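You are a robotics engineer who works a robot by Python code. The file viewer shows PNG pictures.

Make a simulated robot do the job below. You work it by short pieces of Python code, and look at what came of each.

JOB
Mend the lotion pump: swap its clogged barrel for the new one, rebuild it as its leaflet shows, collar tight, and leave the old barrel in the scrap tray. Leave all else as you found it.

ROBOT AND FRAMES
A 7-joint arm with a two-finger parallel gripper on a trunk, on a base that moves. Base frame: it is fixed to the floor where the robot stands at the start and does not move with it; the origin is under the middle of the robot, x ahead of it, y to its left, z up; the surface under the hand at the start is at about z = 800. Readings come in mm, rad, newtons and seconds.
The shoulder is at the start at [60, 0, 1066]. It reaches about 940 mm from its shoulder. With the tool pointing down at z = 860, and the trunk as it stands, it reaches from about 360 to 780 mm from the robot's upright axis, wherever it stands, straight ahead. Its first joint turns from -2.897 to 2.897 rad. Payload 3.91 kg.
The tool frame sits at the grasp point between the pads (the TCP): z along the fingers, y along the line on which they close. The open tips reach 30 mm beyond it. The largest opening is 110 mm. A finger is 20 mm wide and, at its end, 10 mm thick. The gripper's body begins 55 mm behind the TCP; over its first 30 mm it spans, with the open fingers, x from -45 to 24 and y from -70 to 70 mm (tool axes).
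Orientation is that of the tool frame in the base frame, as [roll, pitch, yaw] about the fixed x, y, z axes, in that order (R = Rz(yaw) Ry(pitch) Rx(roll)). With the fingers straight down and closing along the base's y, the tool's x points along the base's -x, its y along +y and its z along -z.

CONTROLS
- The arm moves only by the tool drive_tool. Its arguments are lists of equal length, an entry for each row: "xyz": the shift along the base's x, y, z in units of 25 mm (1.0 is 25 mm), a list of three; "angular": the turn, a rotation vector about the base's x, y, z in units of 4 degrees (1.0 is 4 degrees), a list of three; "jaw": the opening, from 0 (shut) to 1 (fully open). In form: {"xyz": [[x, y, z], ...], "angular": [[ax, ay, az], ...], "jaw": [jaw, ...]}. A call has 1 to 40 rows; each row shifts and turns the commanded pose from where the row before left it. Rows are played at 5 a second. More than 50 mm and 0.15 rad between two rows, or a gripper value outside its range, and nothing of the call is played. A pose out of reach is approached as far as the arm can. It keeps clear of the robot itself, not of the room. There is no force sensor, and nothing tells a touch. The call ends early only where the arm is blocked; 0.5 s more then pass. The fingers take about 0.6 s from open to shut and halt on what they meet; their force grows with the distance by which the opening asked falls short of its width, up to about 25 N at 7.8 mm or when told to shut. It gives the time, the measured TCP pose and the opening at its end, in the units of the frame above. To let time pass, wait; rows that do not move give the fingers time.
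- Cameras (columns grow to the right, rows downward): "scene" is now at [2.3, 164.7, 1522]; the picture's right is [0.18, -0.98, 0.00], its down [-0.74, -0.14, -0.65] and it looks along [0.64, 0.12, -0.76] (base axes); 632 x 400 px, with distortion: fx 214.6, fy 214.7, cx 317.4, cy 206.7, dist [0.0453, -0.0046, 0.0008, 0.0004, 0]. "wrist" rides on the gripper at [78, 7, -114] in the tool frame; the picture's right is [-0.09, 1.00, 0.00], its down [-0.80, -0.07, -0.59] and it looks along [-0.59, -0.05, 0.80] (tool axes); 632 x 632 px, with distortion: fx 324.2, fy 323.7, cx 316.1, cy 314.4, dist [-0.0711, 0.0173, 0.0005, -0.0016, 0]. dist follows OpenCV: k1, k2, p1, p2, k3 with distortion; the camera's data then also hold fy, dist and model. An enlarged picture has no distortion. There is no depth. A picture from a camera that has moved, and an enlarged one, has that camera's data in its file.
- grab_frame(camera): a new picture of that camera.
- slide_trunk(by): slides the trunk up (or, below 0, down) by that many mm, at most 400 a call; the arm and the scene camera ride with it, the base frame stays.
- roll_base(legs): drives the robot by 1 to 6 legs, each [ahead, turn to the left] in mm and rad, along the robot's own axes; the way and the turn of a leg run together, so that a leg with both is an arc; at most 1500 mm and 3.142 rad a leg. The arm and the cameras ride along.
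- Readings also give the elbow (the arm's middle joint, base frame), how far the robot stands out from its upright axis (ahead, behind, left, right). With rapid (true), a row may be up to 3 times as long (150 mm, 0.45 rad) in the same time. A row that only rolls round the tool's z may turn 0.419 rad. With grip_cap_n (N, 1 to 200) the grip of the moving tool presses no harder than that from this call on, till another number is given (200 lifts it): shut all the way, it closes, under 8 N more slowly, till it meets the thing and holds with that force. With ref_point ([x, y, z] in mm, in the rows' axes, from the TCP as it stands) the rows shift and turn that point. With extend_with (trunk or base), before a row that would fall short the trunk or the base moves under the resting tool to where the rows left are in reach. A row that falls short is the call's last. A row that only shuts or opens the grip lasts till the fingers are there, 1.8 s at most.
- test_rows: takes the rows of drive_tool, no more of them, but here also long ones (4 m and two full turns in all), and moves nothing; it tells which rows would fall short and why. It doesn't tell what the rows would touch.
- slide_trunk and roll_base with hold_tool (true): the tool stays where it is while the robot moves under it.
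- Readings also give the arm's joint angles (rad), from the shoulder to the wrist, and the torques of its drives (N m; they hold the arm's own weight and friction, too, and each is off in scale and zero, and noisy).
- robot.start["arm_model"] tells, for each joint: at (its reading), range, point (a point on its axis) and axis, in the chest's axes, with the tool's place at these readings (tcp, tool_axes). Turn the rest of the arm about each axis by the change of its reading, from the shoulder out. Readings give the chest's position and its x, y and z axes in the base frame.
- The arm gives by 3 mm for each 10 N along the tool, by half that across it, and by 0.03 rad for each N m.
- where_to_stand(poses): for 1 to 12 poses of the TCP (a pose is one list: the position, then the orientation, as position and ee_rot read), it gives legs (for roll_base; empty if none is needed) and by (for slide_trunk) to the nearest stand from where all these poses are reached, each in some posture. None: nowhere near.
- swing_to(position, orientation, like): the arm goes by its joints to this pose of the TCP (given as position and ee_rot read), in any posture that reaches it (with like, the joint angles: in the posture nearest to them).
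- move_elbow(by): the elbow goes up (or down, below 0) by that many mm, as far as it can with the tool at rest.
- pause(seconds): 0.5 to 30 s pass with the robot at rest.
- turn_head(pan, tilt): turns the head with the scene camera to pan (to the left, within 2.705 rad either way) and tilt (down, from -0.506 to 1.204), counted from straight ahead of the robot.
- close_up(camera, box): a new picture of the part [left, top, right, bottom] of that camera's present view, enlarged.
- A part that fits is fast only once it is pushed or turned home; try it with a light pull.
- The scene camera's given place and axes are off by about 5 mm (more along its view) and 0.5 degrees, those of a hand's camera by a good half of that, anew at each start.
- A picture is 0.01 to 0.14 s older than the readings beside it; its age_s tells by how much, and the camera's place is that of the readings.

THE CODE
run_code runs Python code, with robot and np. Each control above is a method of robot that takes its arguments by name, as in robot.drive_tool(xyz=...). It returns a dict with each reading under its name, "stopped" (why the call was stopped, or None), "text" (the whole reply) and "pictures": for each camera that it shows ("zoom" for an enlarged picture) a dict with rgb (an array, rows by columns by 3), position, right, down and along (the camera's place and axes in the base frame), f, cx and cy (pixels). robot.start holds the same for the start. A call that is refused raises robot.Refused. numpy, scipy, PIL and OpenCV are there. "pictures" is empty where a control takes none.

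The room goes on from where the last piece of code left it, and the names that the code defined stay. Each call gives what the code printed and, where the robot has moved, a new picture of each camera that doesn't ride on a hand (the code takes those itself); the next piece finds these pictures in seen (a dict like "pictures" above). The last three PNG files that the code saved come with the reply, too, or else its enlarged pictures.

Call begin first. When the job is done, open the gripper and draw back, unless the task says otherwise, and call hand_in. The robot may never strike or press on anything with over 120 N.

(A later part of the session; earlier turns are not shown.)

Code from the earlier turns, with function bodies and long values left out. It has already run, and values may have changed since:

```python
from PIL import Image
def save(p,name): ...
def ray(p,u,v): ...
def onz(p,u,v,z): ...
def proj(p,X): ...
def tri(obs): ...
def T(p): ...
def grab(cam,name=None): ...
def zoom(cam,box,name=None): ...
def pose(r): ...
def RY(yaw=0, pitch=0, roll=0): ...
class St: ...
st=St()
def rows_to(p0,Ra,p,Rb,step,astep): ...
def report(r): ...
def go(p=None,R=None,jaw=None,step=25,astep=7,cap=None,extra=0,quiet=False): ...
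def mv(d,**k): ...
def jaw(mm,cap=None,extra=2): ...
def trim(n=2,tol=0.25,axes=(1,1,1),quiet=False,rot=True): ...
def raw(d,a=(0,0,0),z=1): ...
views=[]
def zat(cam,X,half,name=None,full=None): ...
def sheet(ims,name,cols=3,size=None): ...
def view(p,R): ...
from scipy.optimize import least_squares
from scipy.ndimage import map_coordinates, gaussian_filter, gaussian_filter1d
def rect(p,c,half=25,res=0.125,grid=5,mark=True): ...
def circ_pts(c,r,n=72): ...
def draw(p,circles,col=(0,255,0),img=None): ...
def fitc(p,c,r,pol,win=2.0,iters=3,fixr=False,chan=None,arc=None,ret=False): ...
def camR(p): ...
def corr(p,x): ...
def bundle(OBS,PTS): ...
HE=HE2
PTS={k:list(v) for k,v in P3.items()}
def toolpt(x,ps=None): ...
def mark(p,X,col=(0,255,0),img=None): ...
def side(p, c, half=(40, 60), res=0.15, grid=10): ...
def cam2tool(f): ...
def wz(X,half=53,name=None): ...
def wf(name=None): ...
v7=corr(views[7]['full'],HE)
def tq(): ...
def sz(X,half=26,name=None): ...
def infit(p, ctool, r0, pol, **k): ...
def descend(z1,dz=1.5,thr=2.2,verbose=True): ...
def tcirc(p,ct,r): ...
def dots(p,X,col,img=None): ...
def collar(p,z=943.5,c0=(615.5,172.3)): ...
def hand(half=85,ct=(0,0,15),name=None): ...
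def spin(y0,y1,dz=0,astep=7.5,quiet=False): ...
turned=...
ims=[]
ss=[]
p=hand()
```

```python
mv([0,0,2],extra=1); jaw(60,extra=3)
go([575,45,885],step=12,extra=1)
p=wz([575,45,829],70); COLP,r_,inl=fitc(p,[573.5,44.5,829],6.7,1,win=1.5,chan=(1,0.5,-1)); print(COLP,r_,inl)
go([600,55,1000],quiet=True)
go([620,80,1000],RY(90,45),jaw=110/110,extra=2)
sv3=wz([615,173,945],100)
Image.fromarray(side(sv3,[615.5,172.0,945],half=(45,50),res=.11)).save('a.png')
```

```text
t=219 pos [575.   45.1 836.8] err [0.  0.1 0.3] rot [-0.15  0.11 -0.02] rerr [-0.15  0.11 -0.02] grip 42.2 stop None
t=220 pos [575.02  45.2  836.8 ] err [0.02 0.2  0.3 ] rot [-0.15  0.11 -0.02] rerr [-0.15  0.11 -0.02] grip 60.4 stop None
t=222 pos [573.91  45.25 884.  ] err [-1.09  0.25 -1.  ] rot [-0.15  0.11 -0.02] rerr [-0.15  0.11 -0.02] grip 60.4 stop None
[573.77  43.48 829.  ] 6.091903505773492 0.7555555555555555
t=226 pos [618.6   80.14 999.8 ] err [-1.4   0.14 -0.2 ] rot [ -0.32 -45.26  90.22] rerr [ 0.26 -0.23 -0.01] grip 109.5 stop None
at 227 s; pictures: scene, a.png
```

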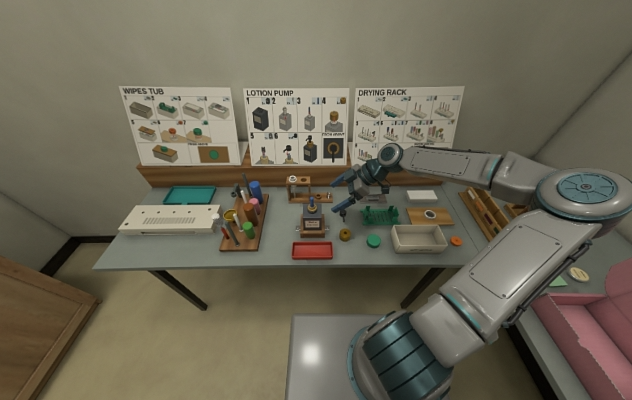

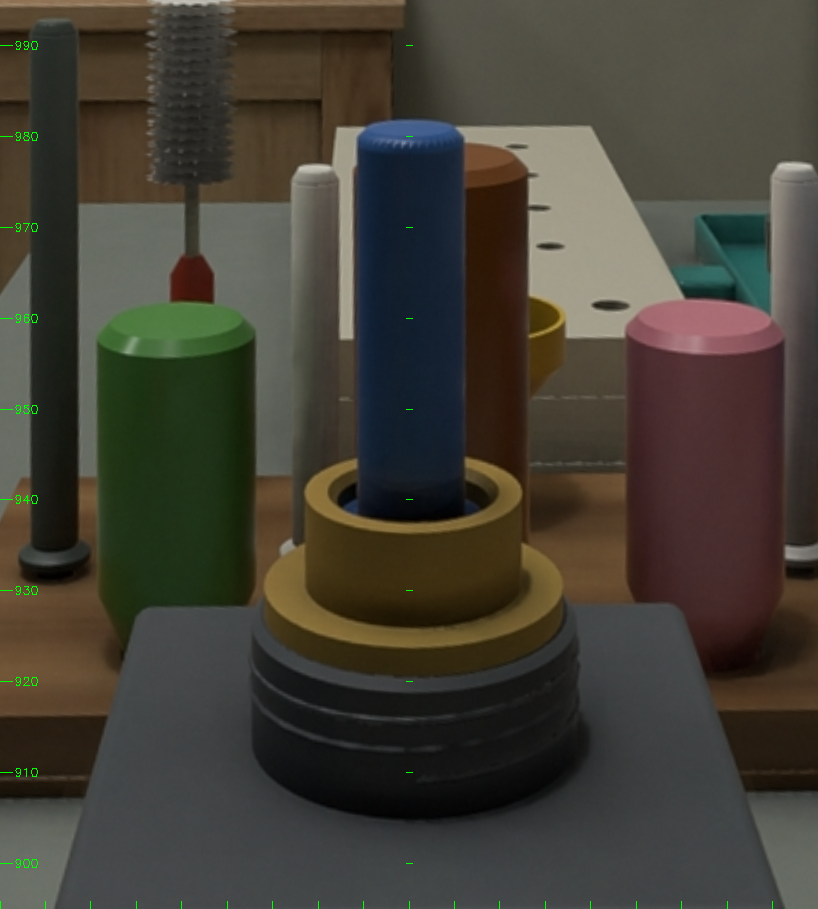

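```python
go([615,120,1060],RY(45,20),quiet=True)
go([616,172.4,1020],RY(0),jaw=30/110,extra=2)
go([616,172.4,987],step=10,extra=2)
p=wz([615.5,172.4,965],60); print(p['pose'][0])
def pist(p,c0=(615.5,172),z=979.3):
    best=None
    c,r_,inl=fitc(p,[c0[0],c0[1],z],5.9,-1,win=1.5,arc=(-110,110),chan=(-1,0,1),fixr=False)
    return c,r_,inl
c,r_,inl=pist(p); print(c,r_,inl,'rel',c-p['pose'][0])
Image.fromarray(draw(p,[(c,r_),([615.5,172,940],11.9)])).save('a.png')
```

```text
t=231 pos [ 615.04  172.85 1020.6 ] err [-0.96  0.45  0.6 ] rot [-0.26  0.11  0.15] rerr [-0.26  0.11  0.15] grip 29.8 stop None
t=232 pos [613.94 171.56 986.1 ] err [-2.06 -0.84 -0.9 ] rot [-0.15  0.11  0.15] rerr [-0.15  0.11  0.15] grip 29.8 stop None
[614.14 171.54 985.08]
[615.34 171.5  979.3 ] 5.844813766335678 0.9714285714285714 rel [ 1.21 -0.04 -5.78]
at 232 s; pictures: scene, a.png
```

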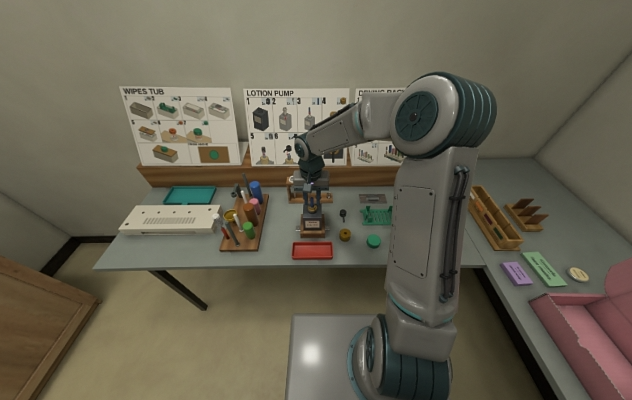

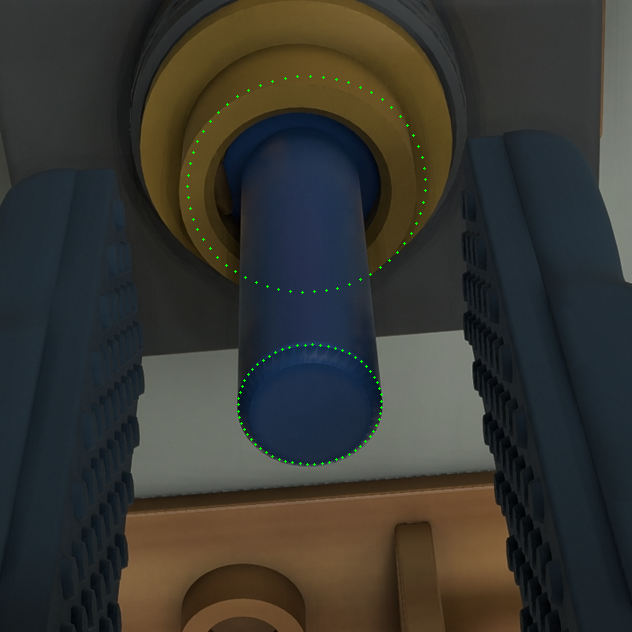

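```python
mv([1.2,0,0],extra=1)
jaw(0,cap=15,extra=5)
p=hand(60,(0,0,25)); zp=p['pose'][0][2]; print(p['pose'][0], infit(p,[0,-.6,zp-979.3],5.9,-1,win=1.5,arc=(-110,110),chan=(-1,0,1)))
ims=[p];ss=[]
for d in [6,12,12,20]:
    mv([0,0,d],step=3,extra=1); print(tq()); ims.append(hand(60,(0,0,35))); ss.append(zoom('scene',[283,184,343,222]))
sheet(ims[1:],'a.png',cols=4,size=480); sheet(ss,'b.png',cols=2)
```

```text
t=232 pos [615.21 173.12 986.1 ] err [-1.99  0.72 -0.9 ] rot [-0.15  0.11  0.15] rerr [-0.15  0.11  0.15] grip 29.8 stop None
t=235 pos [615.5  173.05 985.8 ] err [-1.7   0.65 -1.2 ] rot [-0.15  0.11  0.15] rerr [-0.15  0.11  0.15] grip 10.8 stop None
[615.2  171.17 985.37] (array([ 0.32, -0.55,  6.07]), np.float64(4.997407082635967), np.float64(0.6857142857142857))
t=236 pos [616.74 172.16 992.4 ] err [-0.46 -0.24 -0.6 ] rot [-0.15  0.11  0.15] rerr [-0.15  0.11  0.15] grip 10.7 stop None
[  0.57 -14.47   2.6   -5.18   0.03  -0.02   0.03]
t=238 pos [ 615.26  171.98 1006.2 ] err [-1.94 -0.42  1.2 ] rot [-0.15  0.11  0.15] rerr [-0.15  0.11  0.15] grip 10.7 stop None
[ -0.59 -13.99   2.66  -4.88  -0.07   0.02   0.12]
t=239 pos [ 616.66  172.28 1017.1 ] err [-0.54 -0.12  0.1 ] rot [-0.26  0.11  0.15] rerr [-0.26  0.11  0.15] grip 10.7 stop None
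[ -0.66 -14.46   2.92  -5.99  -0.09   0.07   0.11]
t=241 pos [ 614.7   172.21 1037.  ] err [-2.5  -0.19  0.  ] rot [-0.26  0.    0.26] rerr [-0.26 -0.    0.26] grip 10.7 stop None
[ -0.36 -13.94   2.7   -5.96  -0.09  -0.02   0.18]
at 241 s; pictures: scene, a.png, b.png
```

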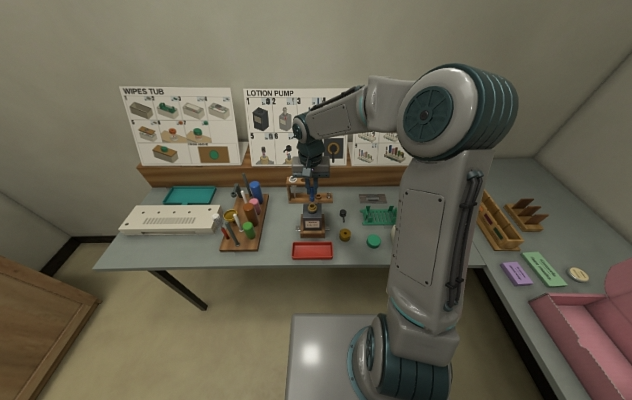

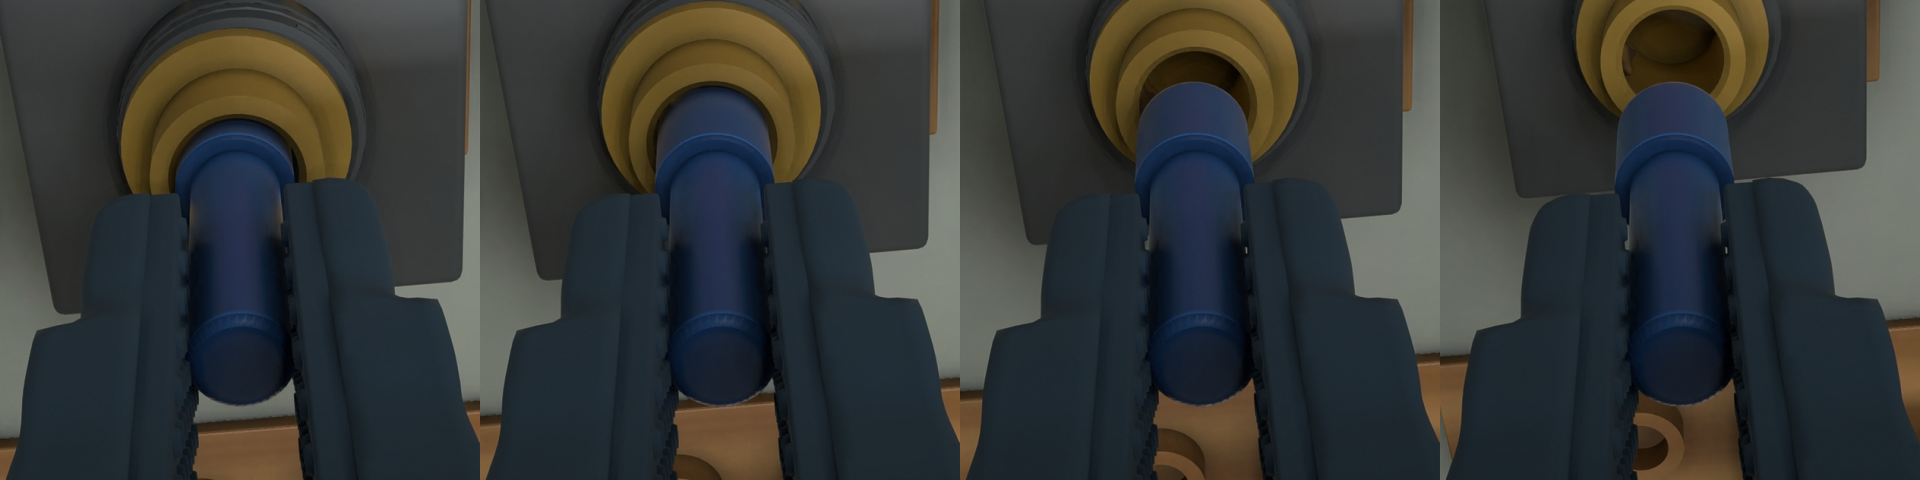

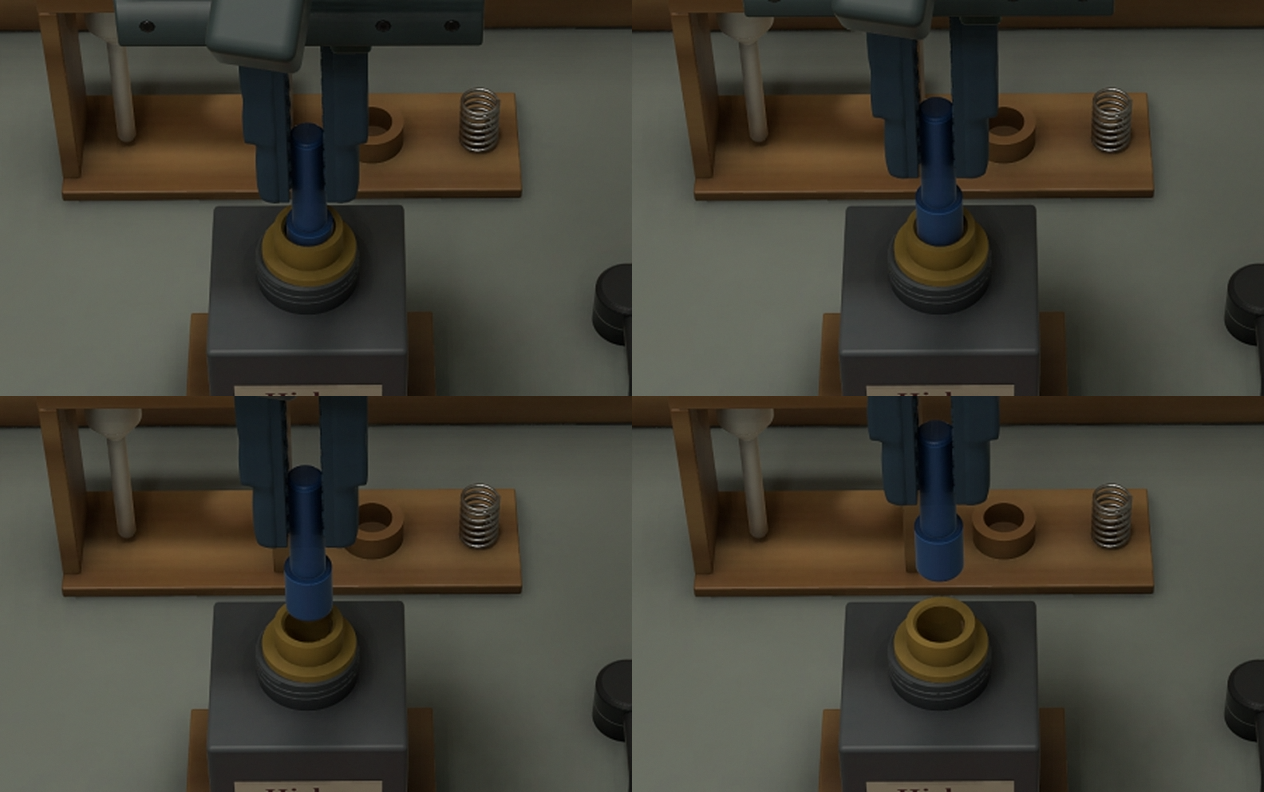

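```python
p=hand(53,(0,0,38))
cb,rb,inl=fitc(p,[615.5,171.5,940],11.9,-1,win=1.5,arc=(90,270)); print('old barrel',cb,rb,inl)
go([720,140,1040],quiet=True)
go([785,149.5,915],extra=2)
p=hand(53,(0,0,50)); print(p['pose'][0])
for z in [45,49,53]: print('shoulder',infit(p,[0,-.6,z],8,-1,win=1.5,arc=(100,260),chan=(0,0,1)))
for z in [65,69,73]: print('bottom',infit(p,[0,-.6,z],8,-1,win=1.5,arc=(110,250),chan=(-1,0,1)))
o=draw(p,[(PTS['ring'],8.75),(PTS['ring'],13.8)])
for z,r_ in [(6,5.9),(49,8),(69,8)]: o=dots(p,tcirc(p,[0,-.6,z],r_),(255,0,0),o)
sheet([p,o],'a.png',cols=2)
sz([786,150,860],30,'b.png')
```

```text
old barrel [614.55 171.26 940.  ] 11.887687549333775 0.5571428571428572
t=245 pos [783.45 149.23 913.8 ] err [-1.55 -0.27 -1.2 ] rot [-0.38 -0.06  0.15] rerr [-0.38 -0.06  0.15] grip 10.7 stop None
[783.11 148.14 913.9 ]
shoulder (array([ 0.8 , -1.67, 45.  ]), np.float64(7.320383828455529), np.float64(0.6571428571428571))
shoulder (array([ 0.43, -0.46, 49.  ]), np.float64(8.182978064762871), np.float64(0.9))
shoulder (array([-1.47, -0.53, 53.  ]), np.float64(8.38394022240284), np.float64(0.9142857142857143))
bottom (array([ 1.27, -0.42, 65.  ]), np.float64(7.908757308805775), np.float64(1.0))
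bottom (array([-0.45, -0.48, 69.  ]), np.float64(8.093257727775551), np.float64(1.0))
bottom (array([-2.15, -0.55, 73.  ]), np.float64(8.268969925340388), np.float64(1.0))
at 245 s; pictures: scene, a.png, b.png
```

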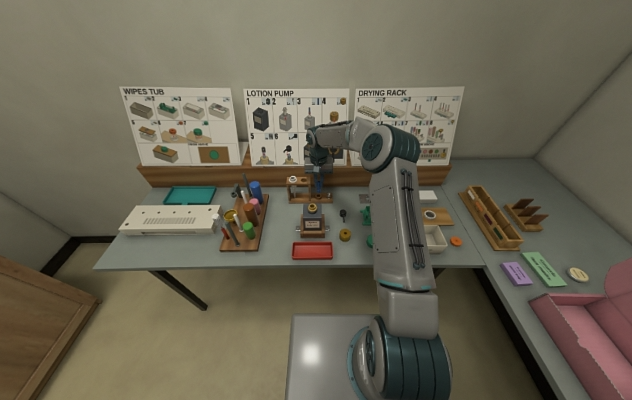

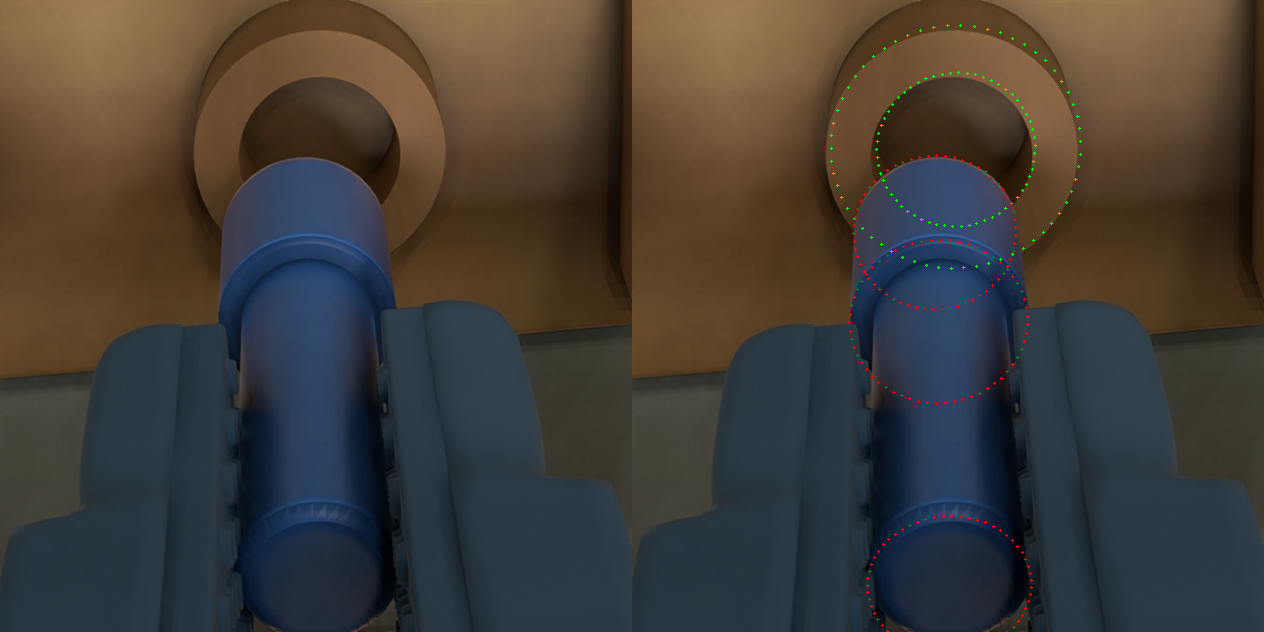

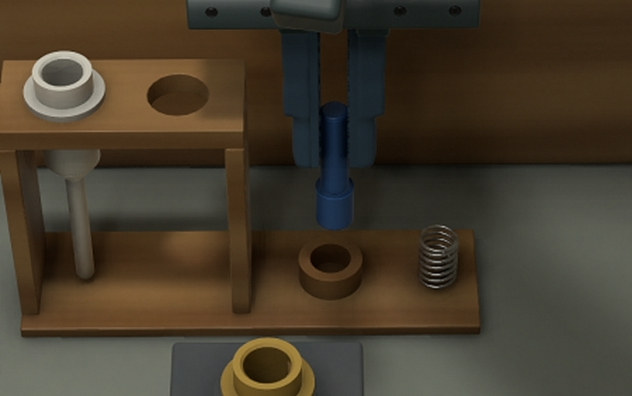

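```python
def servo(meas,held,n=6,tol=0.35,gain=0.8,half=53,ct=(0,0,50)):
    for i in range(n):
        p=hand(half,ct); c=meas(p); h=toolpt(held,p['pose']); e=c-h
        print('target',c,'held',h,'err',e)
        if np.hypot(e[0],e[1])<tol: break
        if np.hypot(e[0],e[1])>6: print('too far'); break
        if i<n-1: mv([gain*e[0],gain*e[1],0],extra=1,quiet=True)
    return p,c
def ringm(p):
    c,r_,inl=fitc(p,[785.8,149,817.9],14.1,-1,win=2,arc=(70,290)); print('  r',round(r_,2),round(inl,2),end=' '); return c
PH=[0.3,-0.45,67.2]
mv([2,1,-24],step=8,extra=2)
p,c=servo(ringm,PH,ct=(0,0,55))
o=draw(p,[(c,9),(c,14.1)]); o=dots(p,tcirc(p,PH,8),(255,0,0),o)
sheet([p,o],'a.png',cols=2)
```

```text
t=247 pos [784.82 151.69 890.3 ] err [-2.18  1.19 -0.7 ] rot [-0.03 -0.06  0.15] rerr [-0.03 -0.06  0.15] grip 10.7 stop None
  r 13.94 1.0 target [784.43 148.67 817.9 ] held [783.89 150.17 824.27] err [ 0.53 -1.51 -6.37]
  r 13.9 1.0 target [785.41 149.89 817.9 ] held [785.24 149.65 824.59] err [ 0.17  0.23 -6.69]
at 247 s; pictures: scene, a.png
```

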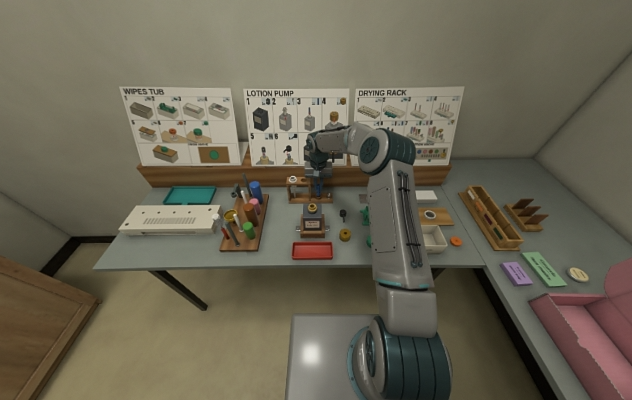

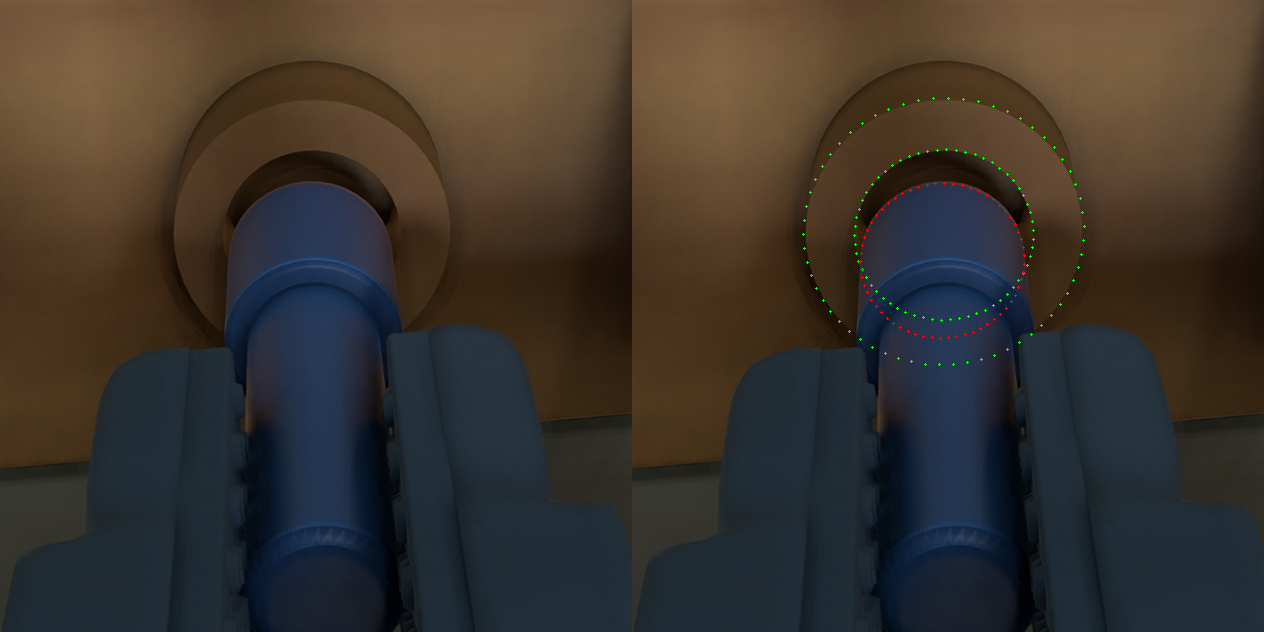

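```python
mv([0,0,-4],step=2,extra=1)
p,c=servo(ringm,PH,ct=(0,0,55),tol=0.5)
hit=descend(869,dz=2,thr=2.0)
p=hand(53,(0,0,50),'a.png'); print(p['pose'][0],hit)
sz([786,150,850],30,'b.png')
```

```text
t=248 pos [786.19 150.05 887.1 ] err [-1.23  0.75  0.1 ] rot [-0.03 -0.06  0.15] rerr [-0.03 -0.06  0.15] grip 10.7 stop None
  r 13.89 1.0 target [785.76 151.05 817.9 ] held [785.62 150.93 820.98] err [ 0.14  0.12 -3.08]
cmd z 885.0 err [-2.13 -0.07  0.2 ] tq [-23.48  -5.32   0.11]
cmd z 883.0 err [-1.38  0.07 -1.5 ] tq [-23.42  -5.26   0.07]
cmd z 881.0 err [-1.21  0.85  0.9 ] tq [-23.15  -5.48  -0.03]
cmd z 879.0 err [-1.24  1.17 -0.3 ] tq [-23.98  -5.87   0.  ]
cmd z 877.0 err [-0.94  0.69  0.3 ] tq [-23.38  -5.79   0.01]
cmd z 875.0 err [-0.05  0.08  0.1 ] tq [-23.93  -5.6    0.04]
cmd z 873.0 err [ 0.04 -0.45  1.6 ] tq [-22.    -4.54   0.09]
cmd z 871.0 err [-0.26 -0.39  3.6 ] tq [-20.13  -2.91   0.25]
[786.78 149.05 874.5 ] True
at 252 s; pictures: scene, a.png, b.png
```

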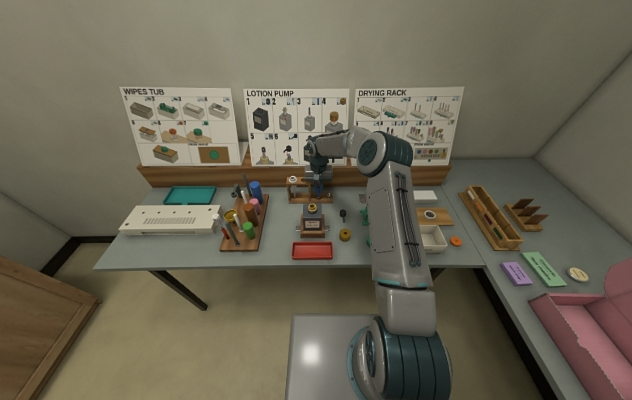

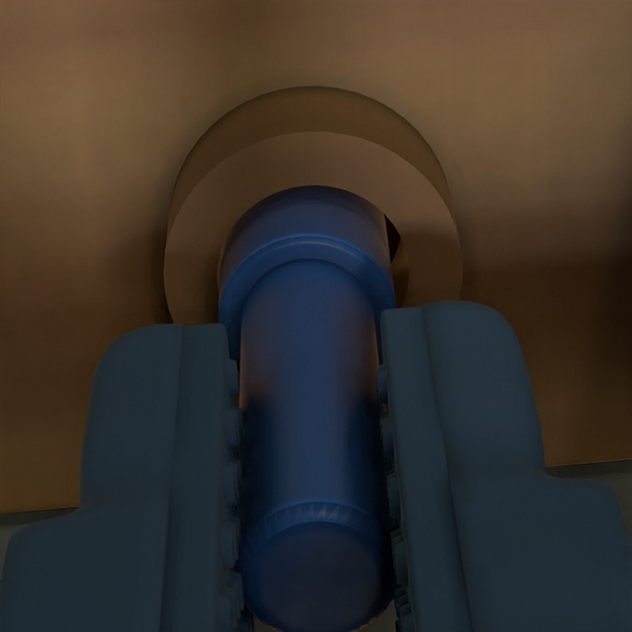

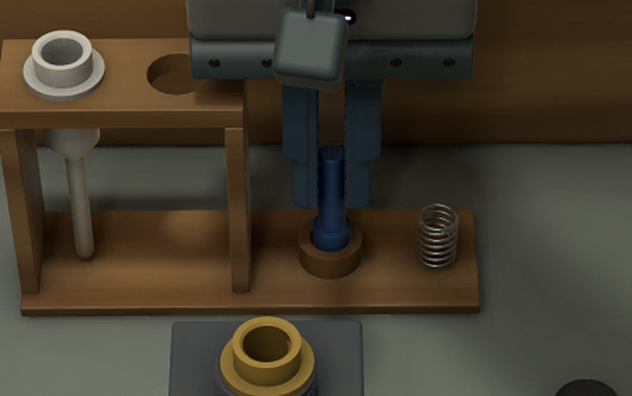

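```python
mv([0,0.5,3.5],extra=1); jaw(22,extra=3)
mv([0,0,40],step=6,extra=1)
ppis=hand(60,(0,0,70),'a.png')
go([760,140,1030],quiet=True)
go([560,170,1030],jaw=60/110,extra=2)
t1=wz([506,170,810],170)
go([500,170,1030],extra=2)
t2=wz([506,170,810],170)
sheet([rect(t1,[506,170,817],half=100,res=.25,grid=10),rect(t2,[506,170,817],half=100,res=.25,grid=10)],'b.png',cols=2)
sheet([rect(v7,[620,400,950],half=150,res=.5,grid=50),rect(corr(views[2]['full'],HE),[620,400,950],half=150,res=.5,grid=50),rect(corr(views[8]['full'],HE),[620,400,950],half=150,res=.5,grid=50)],'c.png')
```

```text
t=252 pos [787.48 148.94 874.7 ] err [ 0.06 -0.86  0.2 ] rot [-0.02  0.    0.21] rerr [-0.02 -0.    0.21] grip 10.7 stop None
t=254 pos [785.09 150.6  874.1 ] err [-2.34  0.81 -0.4 ] rot [-0.02  0.    0.21] rerr [-0.02 -0.    0.21] grip 22.1 stop None
t=255 pos [786.66 148.92 915.5 ] err [-0.77 -0.88  1.  ] rot [-0.02  0.    0.21] rerr [-0.02 -0.    0.21] grip 22.1 stop None
t=259 pos [ 558.56  169.08 1031.2 ] err [-1.44 -0.92  1.2 ] rot [-0.02 -0.11  0.21] rerr [-0.02 -0.11  0.21] grip 59.7 stop None
t=260 pos [ 498.05  170.21 1030.4 ] err [-1.95  0.21  0.4 ] rot [-0.02 -0.11  0.26] rerr [-0.02 -0.11  0.26] grip 59.7 stop None
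at 260 s; pictures: scene, a.png, b.png, c.png
```

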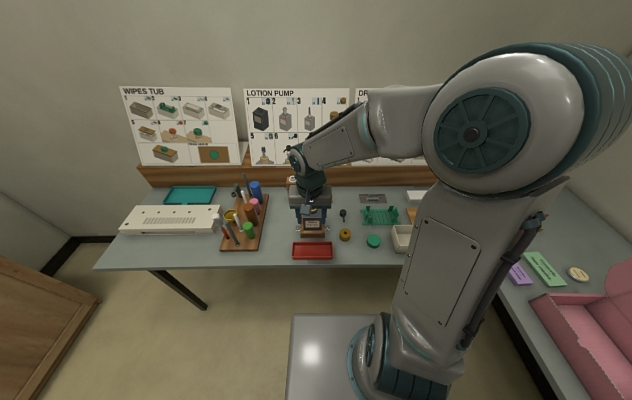

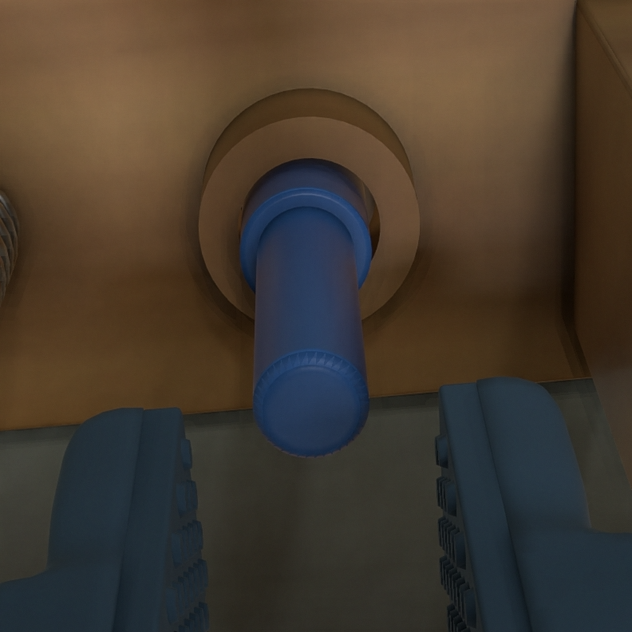

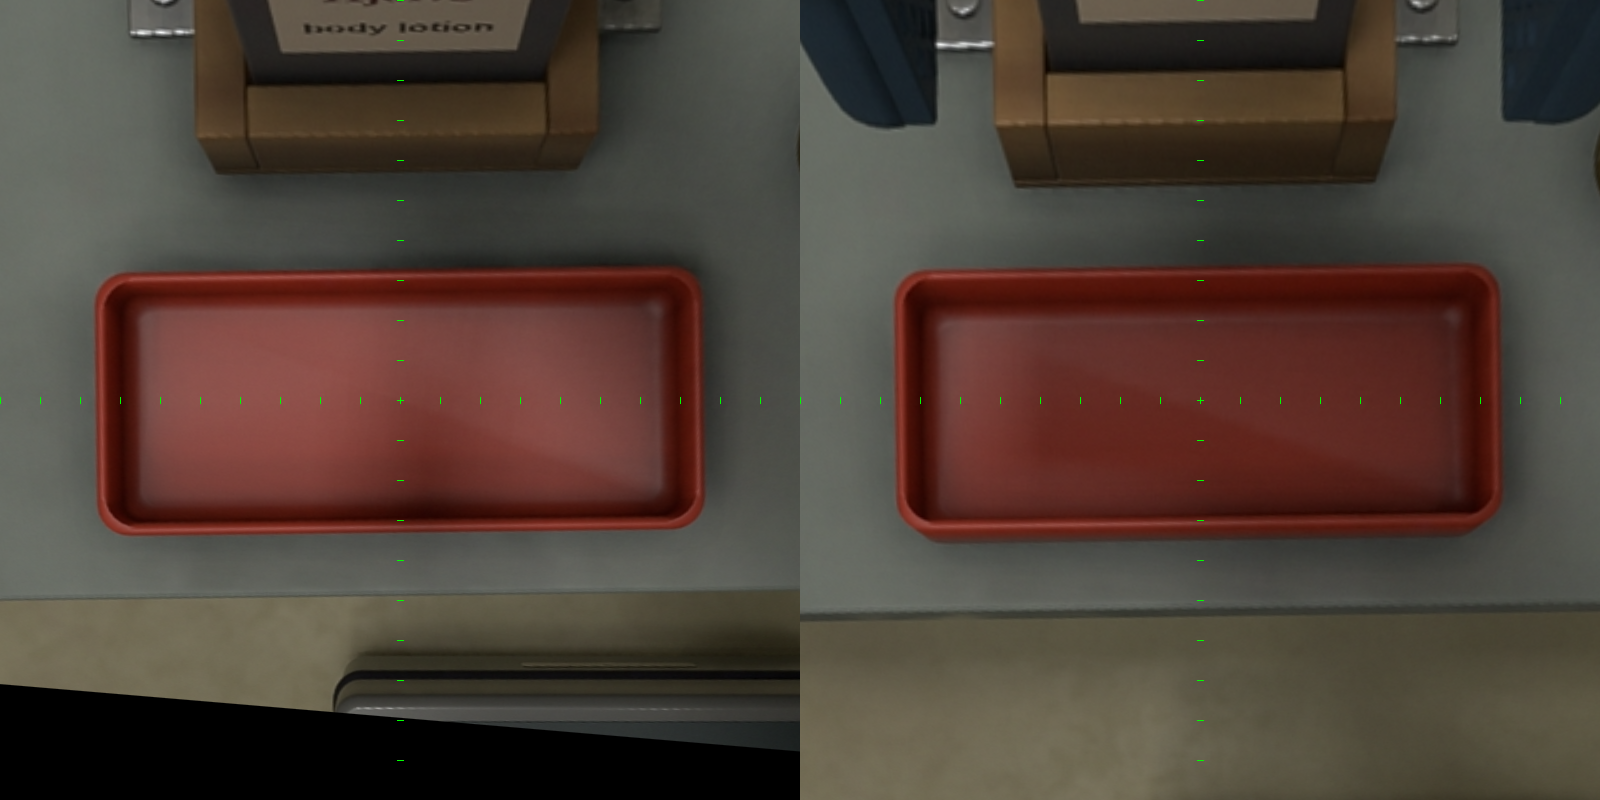

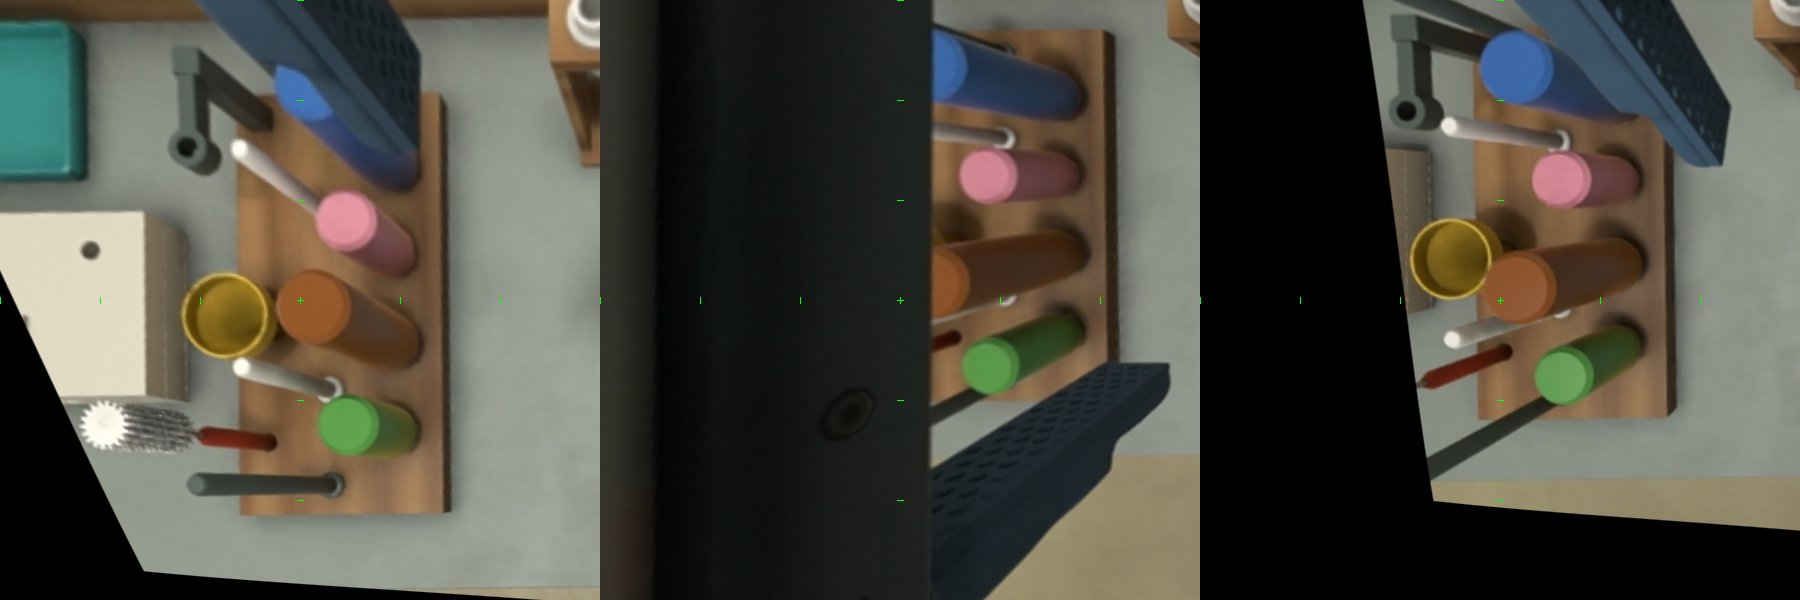

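```python
def test(seq):
    p0,Ra=st.p,st.R; X=[];A=[]
    for p,R in seq:
        p=np.array(p,float); x,a=rows_to(p0,Ra,p,R,150,30); X+=x;A+=a; p0,Ra=p,R
    r=robot.test_rows(xyz=X,angular=A,jaw=[st.jaw]*len(X)); print(r['text'])
seq=[([600,180,1060],RY(-90,0)),([615.5,186,1010],RY(-90,40)),([615.5,186,961],RY(-90,40)),([615.5,186,1100],RY(-90,40)),([540,150,1100],RY(-90,0)),([506,110,1000],RY(-90,-43)),([506,110,835],RY(-90,-43))]
test(seq)
nb=corr(views[-1]['barrel'],HE)
Image.fromarray(side(corr(views[1]['full'],HE),[784,257,870],half=(50,70),res=.2)).save('a.png')
```

```text
every row is in reach
at 260 s; pictures: scene, a.png
```

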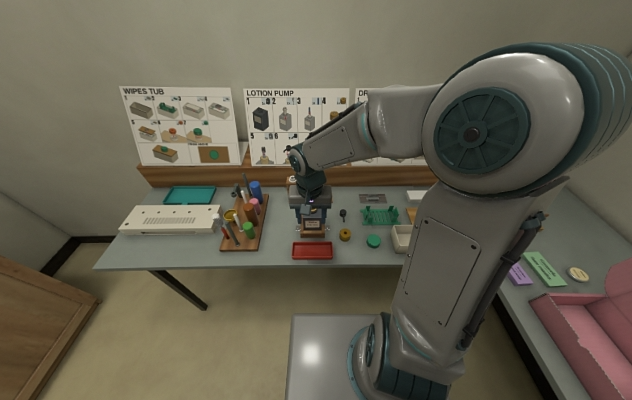

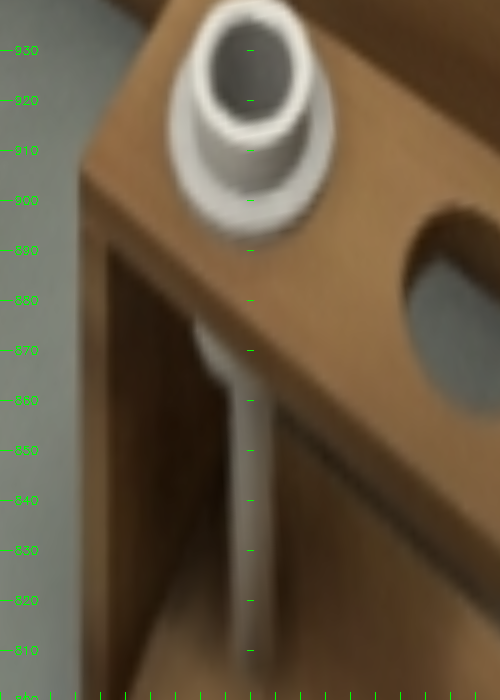

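```python
go([616,172,1010],RY(0),jaw=50/110,extra=2)
p=wz([615.5,172,940],60)
cb,rb,inl=fitc(p,[615,171.5,940.3],9.3,1,win=1.5); print('old barrel',cb,rb,inl)
i0=draw(p,[(cb,rb),(cb,11.9)])
go([616,180,1040],RY(-90,0),quiet=True)
go([616,186,1000],RY(-90,40),jaw=44/110,extra=2); print(st.r['elbow'],st.r['joint angles'])
p=wz([615.5,172,935],60); print(p['pose'][0])
cb2,rb,inl=fitc(p,cb,11.9,-1,win=1.5); print('old barrel',cb2,rb,inl)
sheet([i0,draw(p,[(cb,11.9)])],'a.png',cols=2)
```

```text
t=262 pos [ 615.69  171.16 1009.5 ] err [-0.31 -0.84 -0.5 ] rot [-0.02  0.    0.26] rerr [-0.02 -0.    0.26] grip 50.0 stop None
old barrel [615.25 172.39 940.3 ] 8.424572072980334 1.0
t=267 pos [ 614.28  185.93 1000.3 ] err [-1.72 -0.07  0.3 ] rot [ -0.09 -40.05 -90.16] rerr [-0.05  0.07 -0.22] grip 43.7 stop None
[350.9, 207.2, 1345.9] [-0.478, 0.656, 0.185, 1.597, -0.654, 1.428, 2.501]
[ 614.86  184.58 1001.02]
old barrel [615.62 172.36 940.3 ] 11.594888284263444 0.4
at 267 s; pictures: scene, a.png
```

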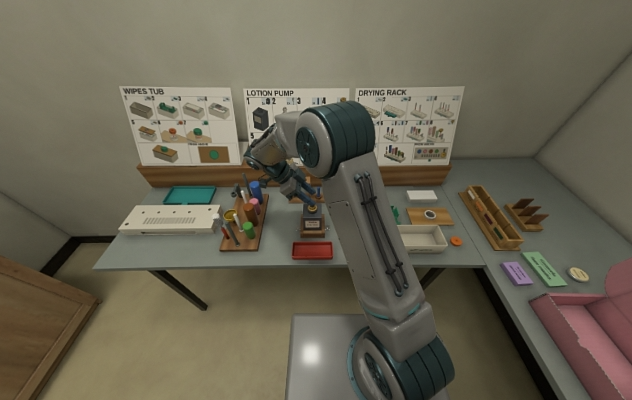

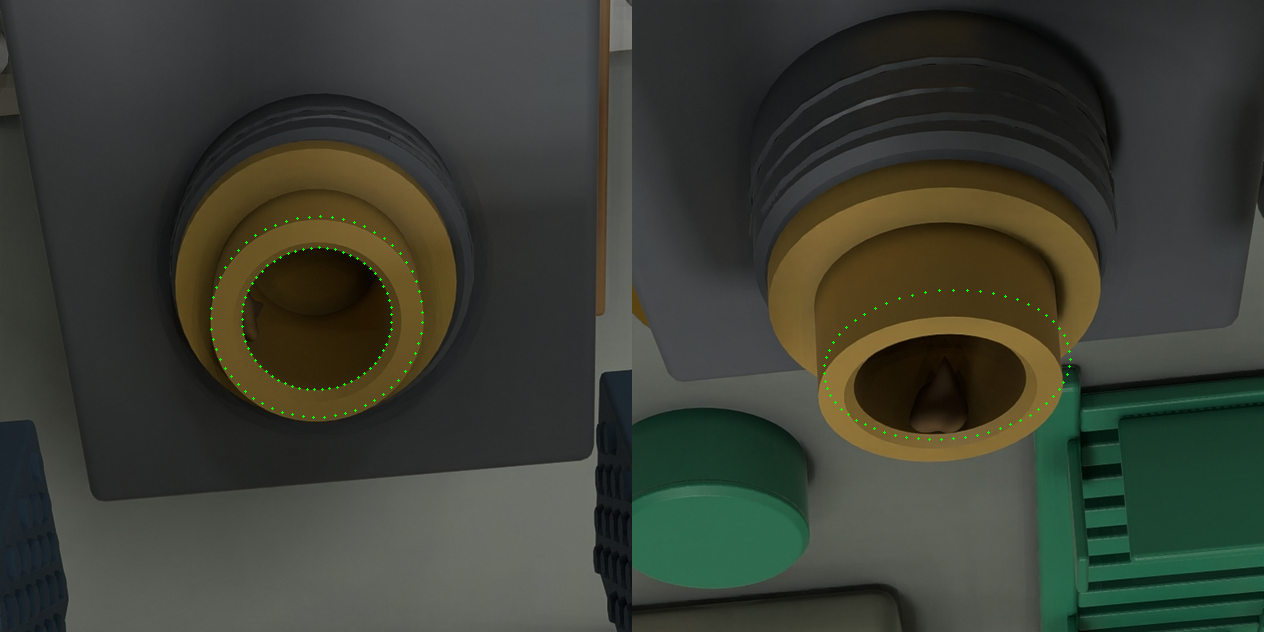

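```python
for i in [0,1,4,6,7,9]:
    q=corr(views[i]['barrel'],HE); print(i,fitc(q,PTS['barrel'],11.9,-1,win=1.5),fitc(q,np.array(PTS['barrel'])-[0,0,10.3],16.4,-1,win=1.5))
def fit3(p,c,circs,win=2.5,chan=None,iters=4,prior=None):
    # circs: (dz, r, pol, arc); returns 3D centre with known radii
    g=np.asarray(p['rgb']).astype(float); g=g.mean(2) if chan is None else g@np.array(chan,float)
    g=gaussian_filter(g,1.0); c=np.array(c,float); c0=c.copy()
    for it in range(iters):
        E=[]
        for dz,r_,pol,arc in circs:
            t=np.radians(np.linspace(arc[0],arc[1],70)); D=np.stack([np.cos(t),np.sin(t),0*t],1)
            s=np.linspace(-win,win,81); P=c+[0,0,dz]+(r_+s)[None,:,None]*D[:,None,:]
            uv=proj(p,P.reshape(-1,3)); val=map_coordinates(g,[uv[:,1],uv[:,0]],order=1,mode='nearest').reshape(70,-1)
            gr=np.gradient(val,axis=1); gr=np.abs(gr) if pol==0 else gr*pol
            e=P[np.arange(70),gr.argmax(1)]-p['position']; E.append((dz,r_,e))
        def f(x):
            out=[]
            for dz,r_,e in E:
                X=p['position']+e*((x[2]+dz-p['position'][2])/e[:,2])[:,None]
                out+=list(np.hypot(*(X[:,:2]-x[:2]).T)-r_)
            return np.array(out)
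        s=least_squares(f,c,loss='cauchy',f_scale=0.1); c=s.x; win=max(0.5,win*.6)
    return c,np.mean(np.abs(s.fun)<0.2)
for r_ in [11.8,12.0]:
    c3,inl=fit3(p,[614.5,168.5,940.3],[(0,r_,-1,(0,360))]); print(r_,c3,inl)
Image.fromarray(draw(p,[(c3,12),(c3-[0,0,10],12),(c3-[0,0,10],16.5),(c3-[0,0,13],16.5)])).save('a.png')
```

```text
0 (array([782.52, 257.35, 926.5 ]), np.float64(11.895228227918711), np.float64(0.9666666666666667)) (array([782.76, 257.45, 916.2 ]), np.float64(16.401994226817767), np.float64(0.7777777777777778))
1 (array([784.69, 257.47, 926.5 ]), np.float64(11.970020667337026), np.float64(0.9666666666666667)) (array([784.87, 257.61, 916.2 ]), np.float64(16.48153073307751), np.float64(0.8))
4 (array([785.41, 256.72, 926.5 ]), np.float64(11.985928848119556), np.float64(0.9777777777777777)) (array([785.57, 256.75, 916.2 ]), np.float64(16.51229559714503), np.float64(0.8555555555555555))
6 (array([784.11, 256.58, 926.5 ]), np.float64(11.907879013562136), np.float64(0.9444444444444444)) (array([784.29, 256.66, 916.2 ]), np.float64(16.408117090106828), np.float64(0.8333333333333334))
7 (array([783.94, 256.56, 926.5 ]), np.float64(11.94749480507229), np.float64(0.9666666666666667)) (array([784.2 , 256.62, 916.2 ]), np.float64(16.485408303433243), np.float64(0.7777777777777778))
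9 (array([783.56, 257.6 , 926.5 ]), np.float64(11.94125332833747), np.float64(1.0)) (array([783.76, 258.  , 916.2 ]), np.float64(16.411874898662912), np.float64(0.7888888888888889))
11.8 [614.48 172.31 942.82] 1.0
12.0 [614.43 169.94 941.26] 1.0
at 267 s; pictures: a.png
```

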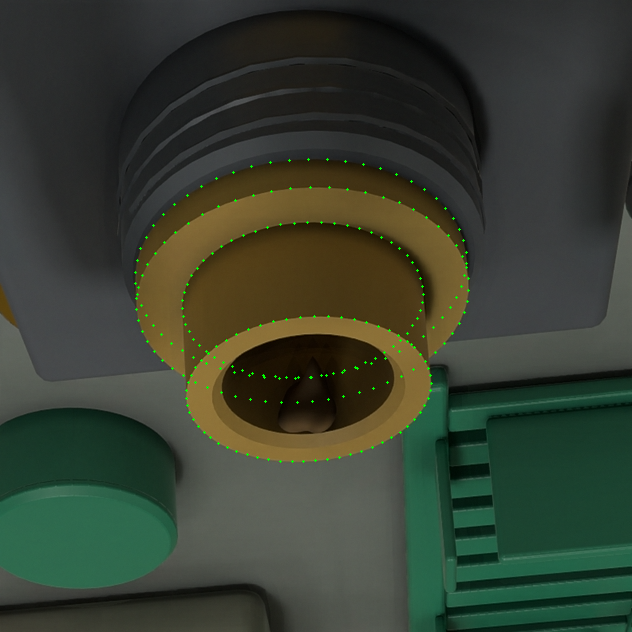

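```python
K=[10,-0.6,30]
def oldb(p):
    c3,inl=fit3(p,oldb.c,[(0,11.95,-1,(0,360))],win=2); oldb.c=c3; print('  inl',round(inl,2),end=' '); return c3
oldb.c=c3
mv([0.2,-0.5,-28],step=8,extra=2)
p=hand(70,(0,0,25)); c=oldb(p); e=c+[0,2,-8.7]-toolpt(K,p['pose']); print(c,e)
i0=draw(p,[(c,12),(c-[0,0,10],16.5)])
mv([e[0],e[1],e[2]+2],step=3,extra=2)
p=hand(70,(0,0,25)); c=oldb(p); e=c+[0,2,-8.7]-toolpt(K,p['pose']); print(c,e)
sheet([i0,draw(p,[(c,12),(c-[0,0,10],16.5)])],'a.png',cols=2)
sz([615,200,950],30,'b.png')
```

```text
t=268 pos [616.43 186.37 972.5 ] err [0.23 0.87 0.5 ] rot [ -0.09 -39.94 -90.1 ] rerr [ 0.06  0.07 -0.16] grip 43.7 stop None
  inl 0.93 [614.84 171.28 941.23] [ -0.48  -0.27 -10.23]
t=269 pos [614.81 186.94 963.7 ] err [-0.91  1.71 -0.07] rot [ -0.21 -39.94 -90.1 ] rerr [ 0.06  0.16 -0.24] grip 43.7 stop None
  inl 0.97 [614.92 170.7  940.64] [ 0.22 -0.53 -2.09]
at 269 s; pictures: scene, a.png, b.png
```

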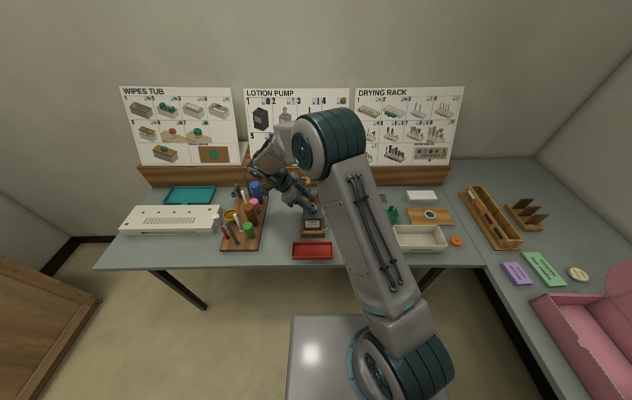

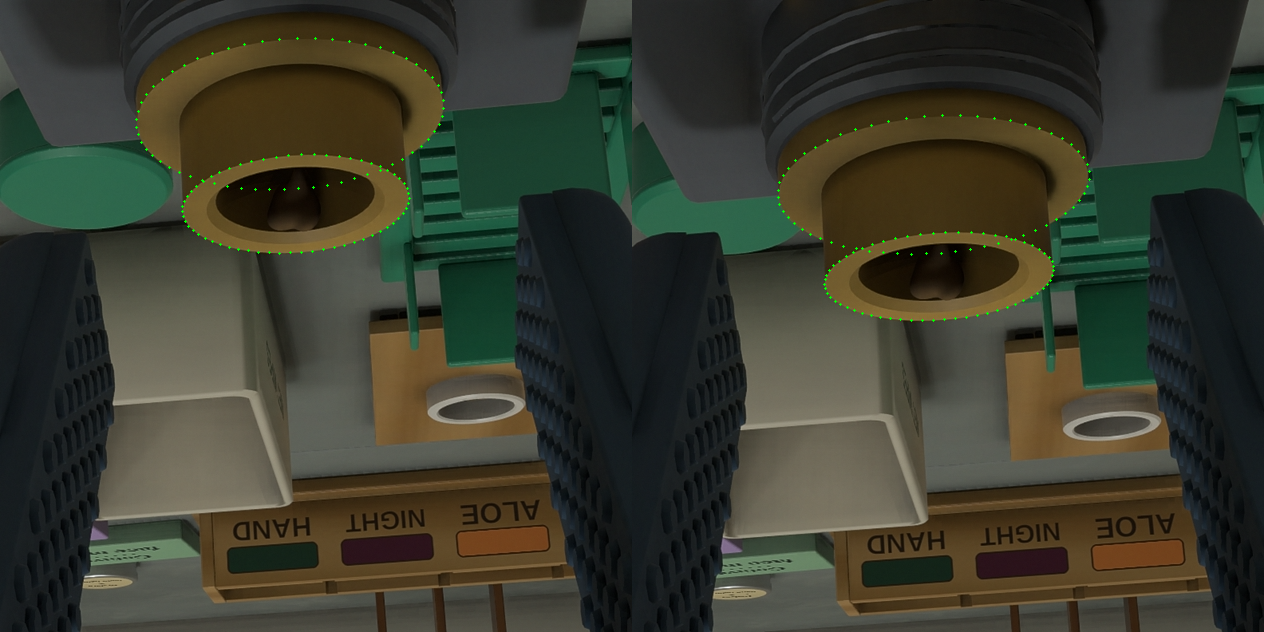

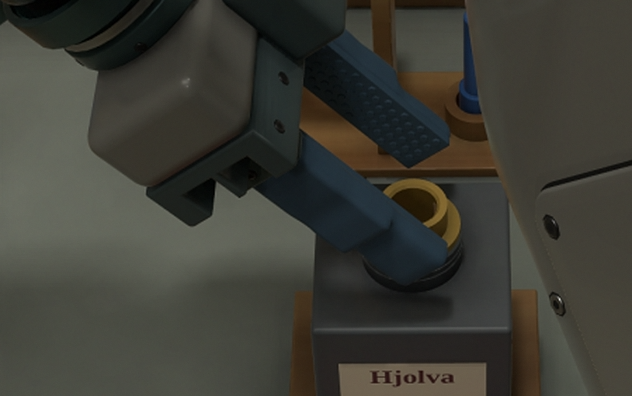

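```python
mv([0.2,-0.5,-2],extra=1)
jaw(35,extra=2)
p=hand(70,(0,0,30)); c=oldb(p); e=c+[0,2,-8.7]-toolpt(K,p['pose']); print(c,e); ims=[p]
if abs(e[2])<1.0:
    jaw(0,cap=15,extra=5)
    p=hand(70,(0,0,30)); c=oldb(p); ims.append(p)
    P,R=p['pose']; OB_rim=R.T@(c-P); OB_ax=R.T@np.array([0,0,-1.]); print(OB_rim,OB_ax)
    mv([0,0,8],step=2,extra=1); ims.append(hand(70,(0,0,30)))
sheet(ims,'a.png')
sz([615,190,945],26,'b.png')
```

```text
t=269 pos [614.75 184.8  962.1 ] err [-1.18  0.07  0.33] rot [ -0.21 -39.94 -90.1 ] rerr [ 0.06  0.16 -0.24] grip 43.7 stop None
t=270 pos [614.79 184.99 961.9 ] err [-1.13  0.27  0.13] rot [ -0.21 -39.94 -90.1 ] rerr [ 0.06  0.16 -0.24] grip 34.8 stop None
  inl 0.93 [615.05 171.54 940.14] [ 0.1  -0.01  0.14]
t=272 pos [614.86 184.87 961.8 ] err [-1.06  0.15  0.03] rot [ -0.21 -39.88 -89.99] rerr [ 0.12  0.16 -0.12] grip 23.2 stop None
  inl 0.74 [ 1.78 -0.52 25.81] [0.64 0.   0.77]
t=274 pos [616.06 184.71 969.6 ] err [ 0.14 -0.02 -0.17] rot [ -0.21 -39.88 -89.93] rerr [ 0.12  0.16 -0.06] grip 23.2 stop None
at 274 s; pictures: scene, a.png, b.png
```

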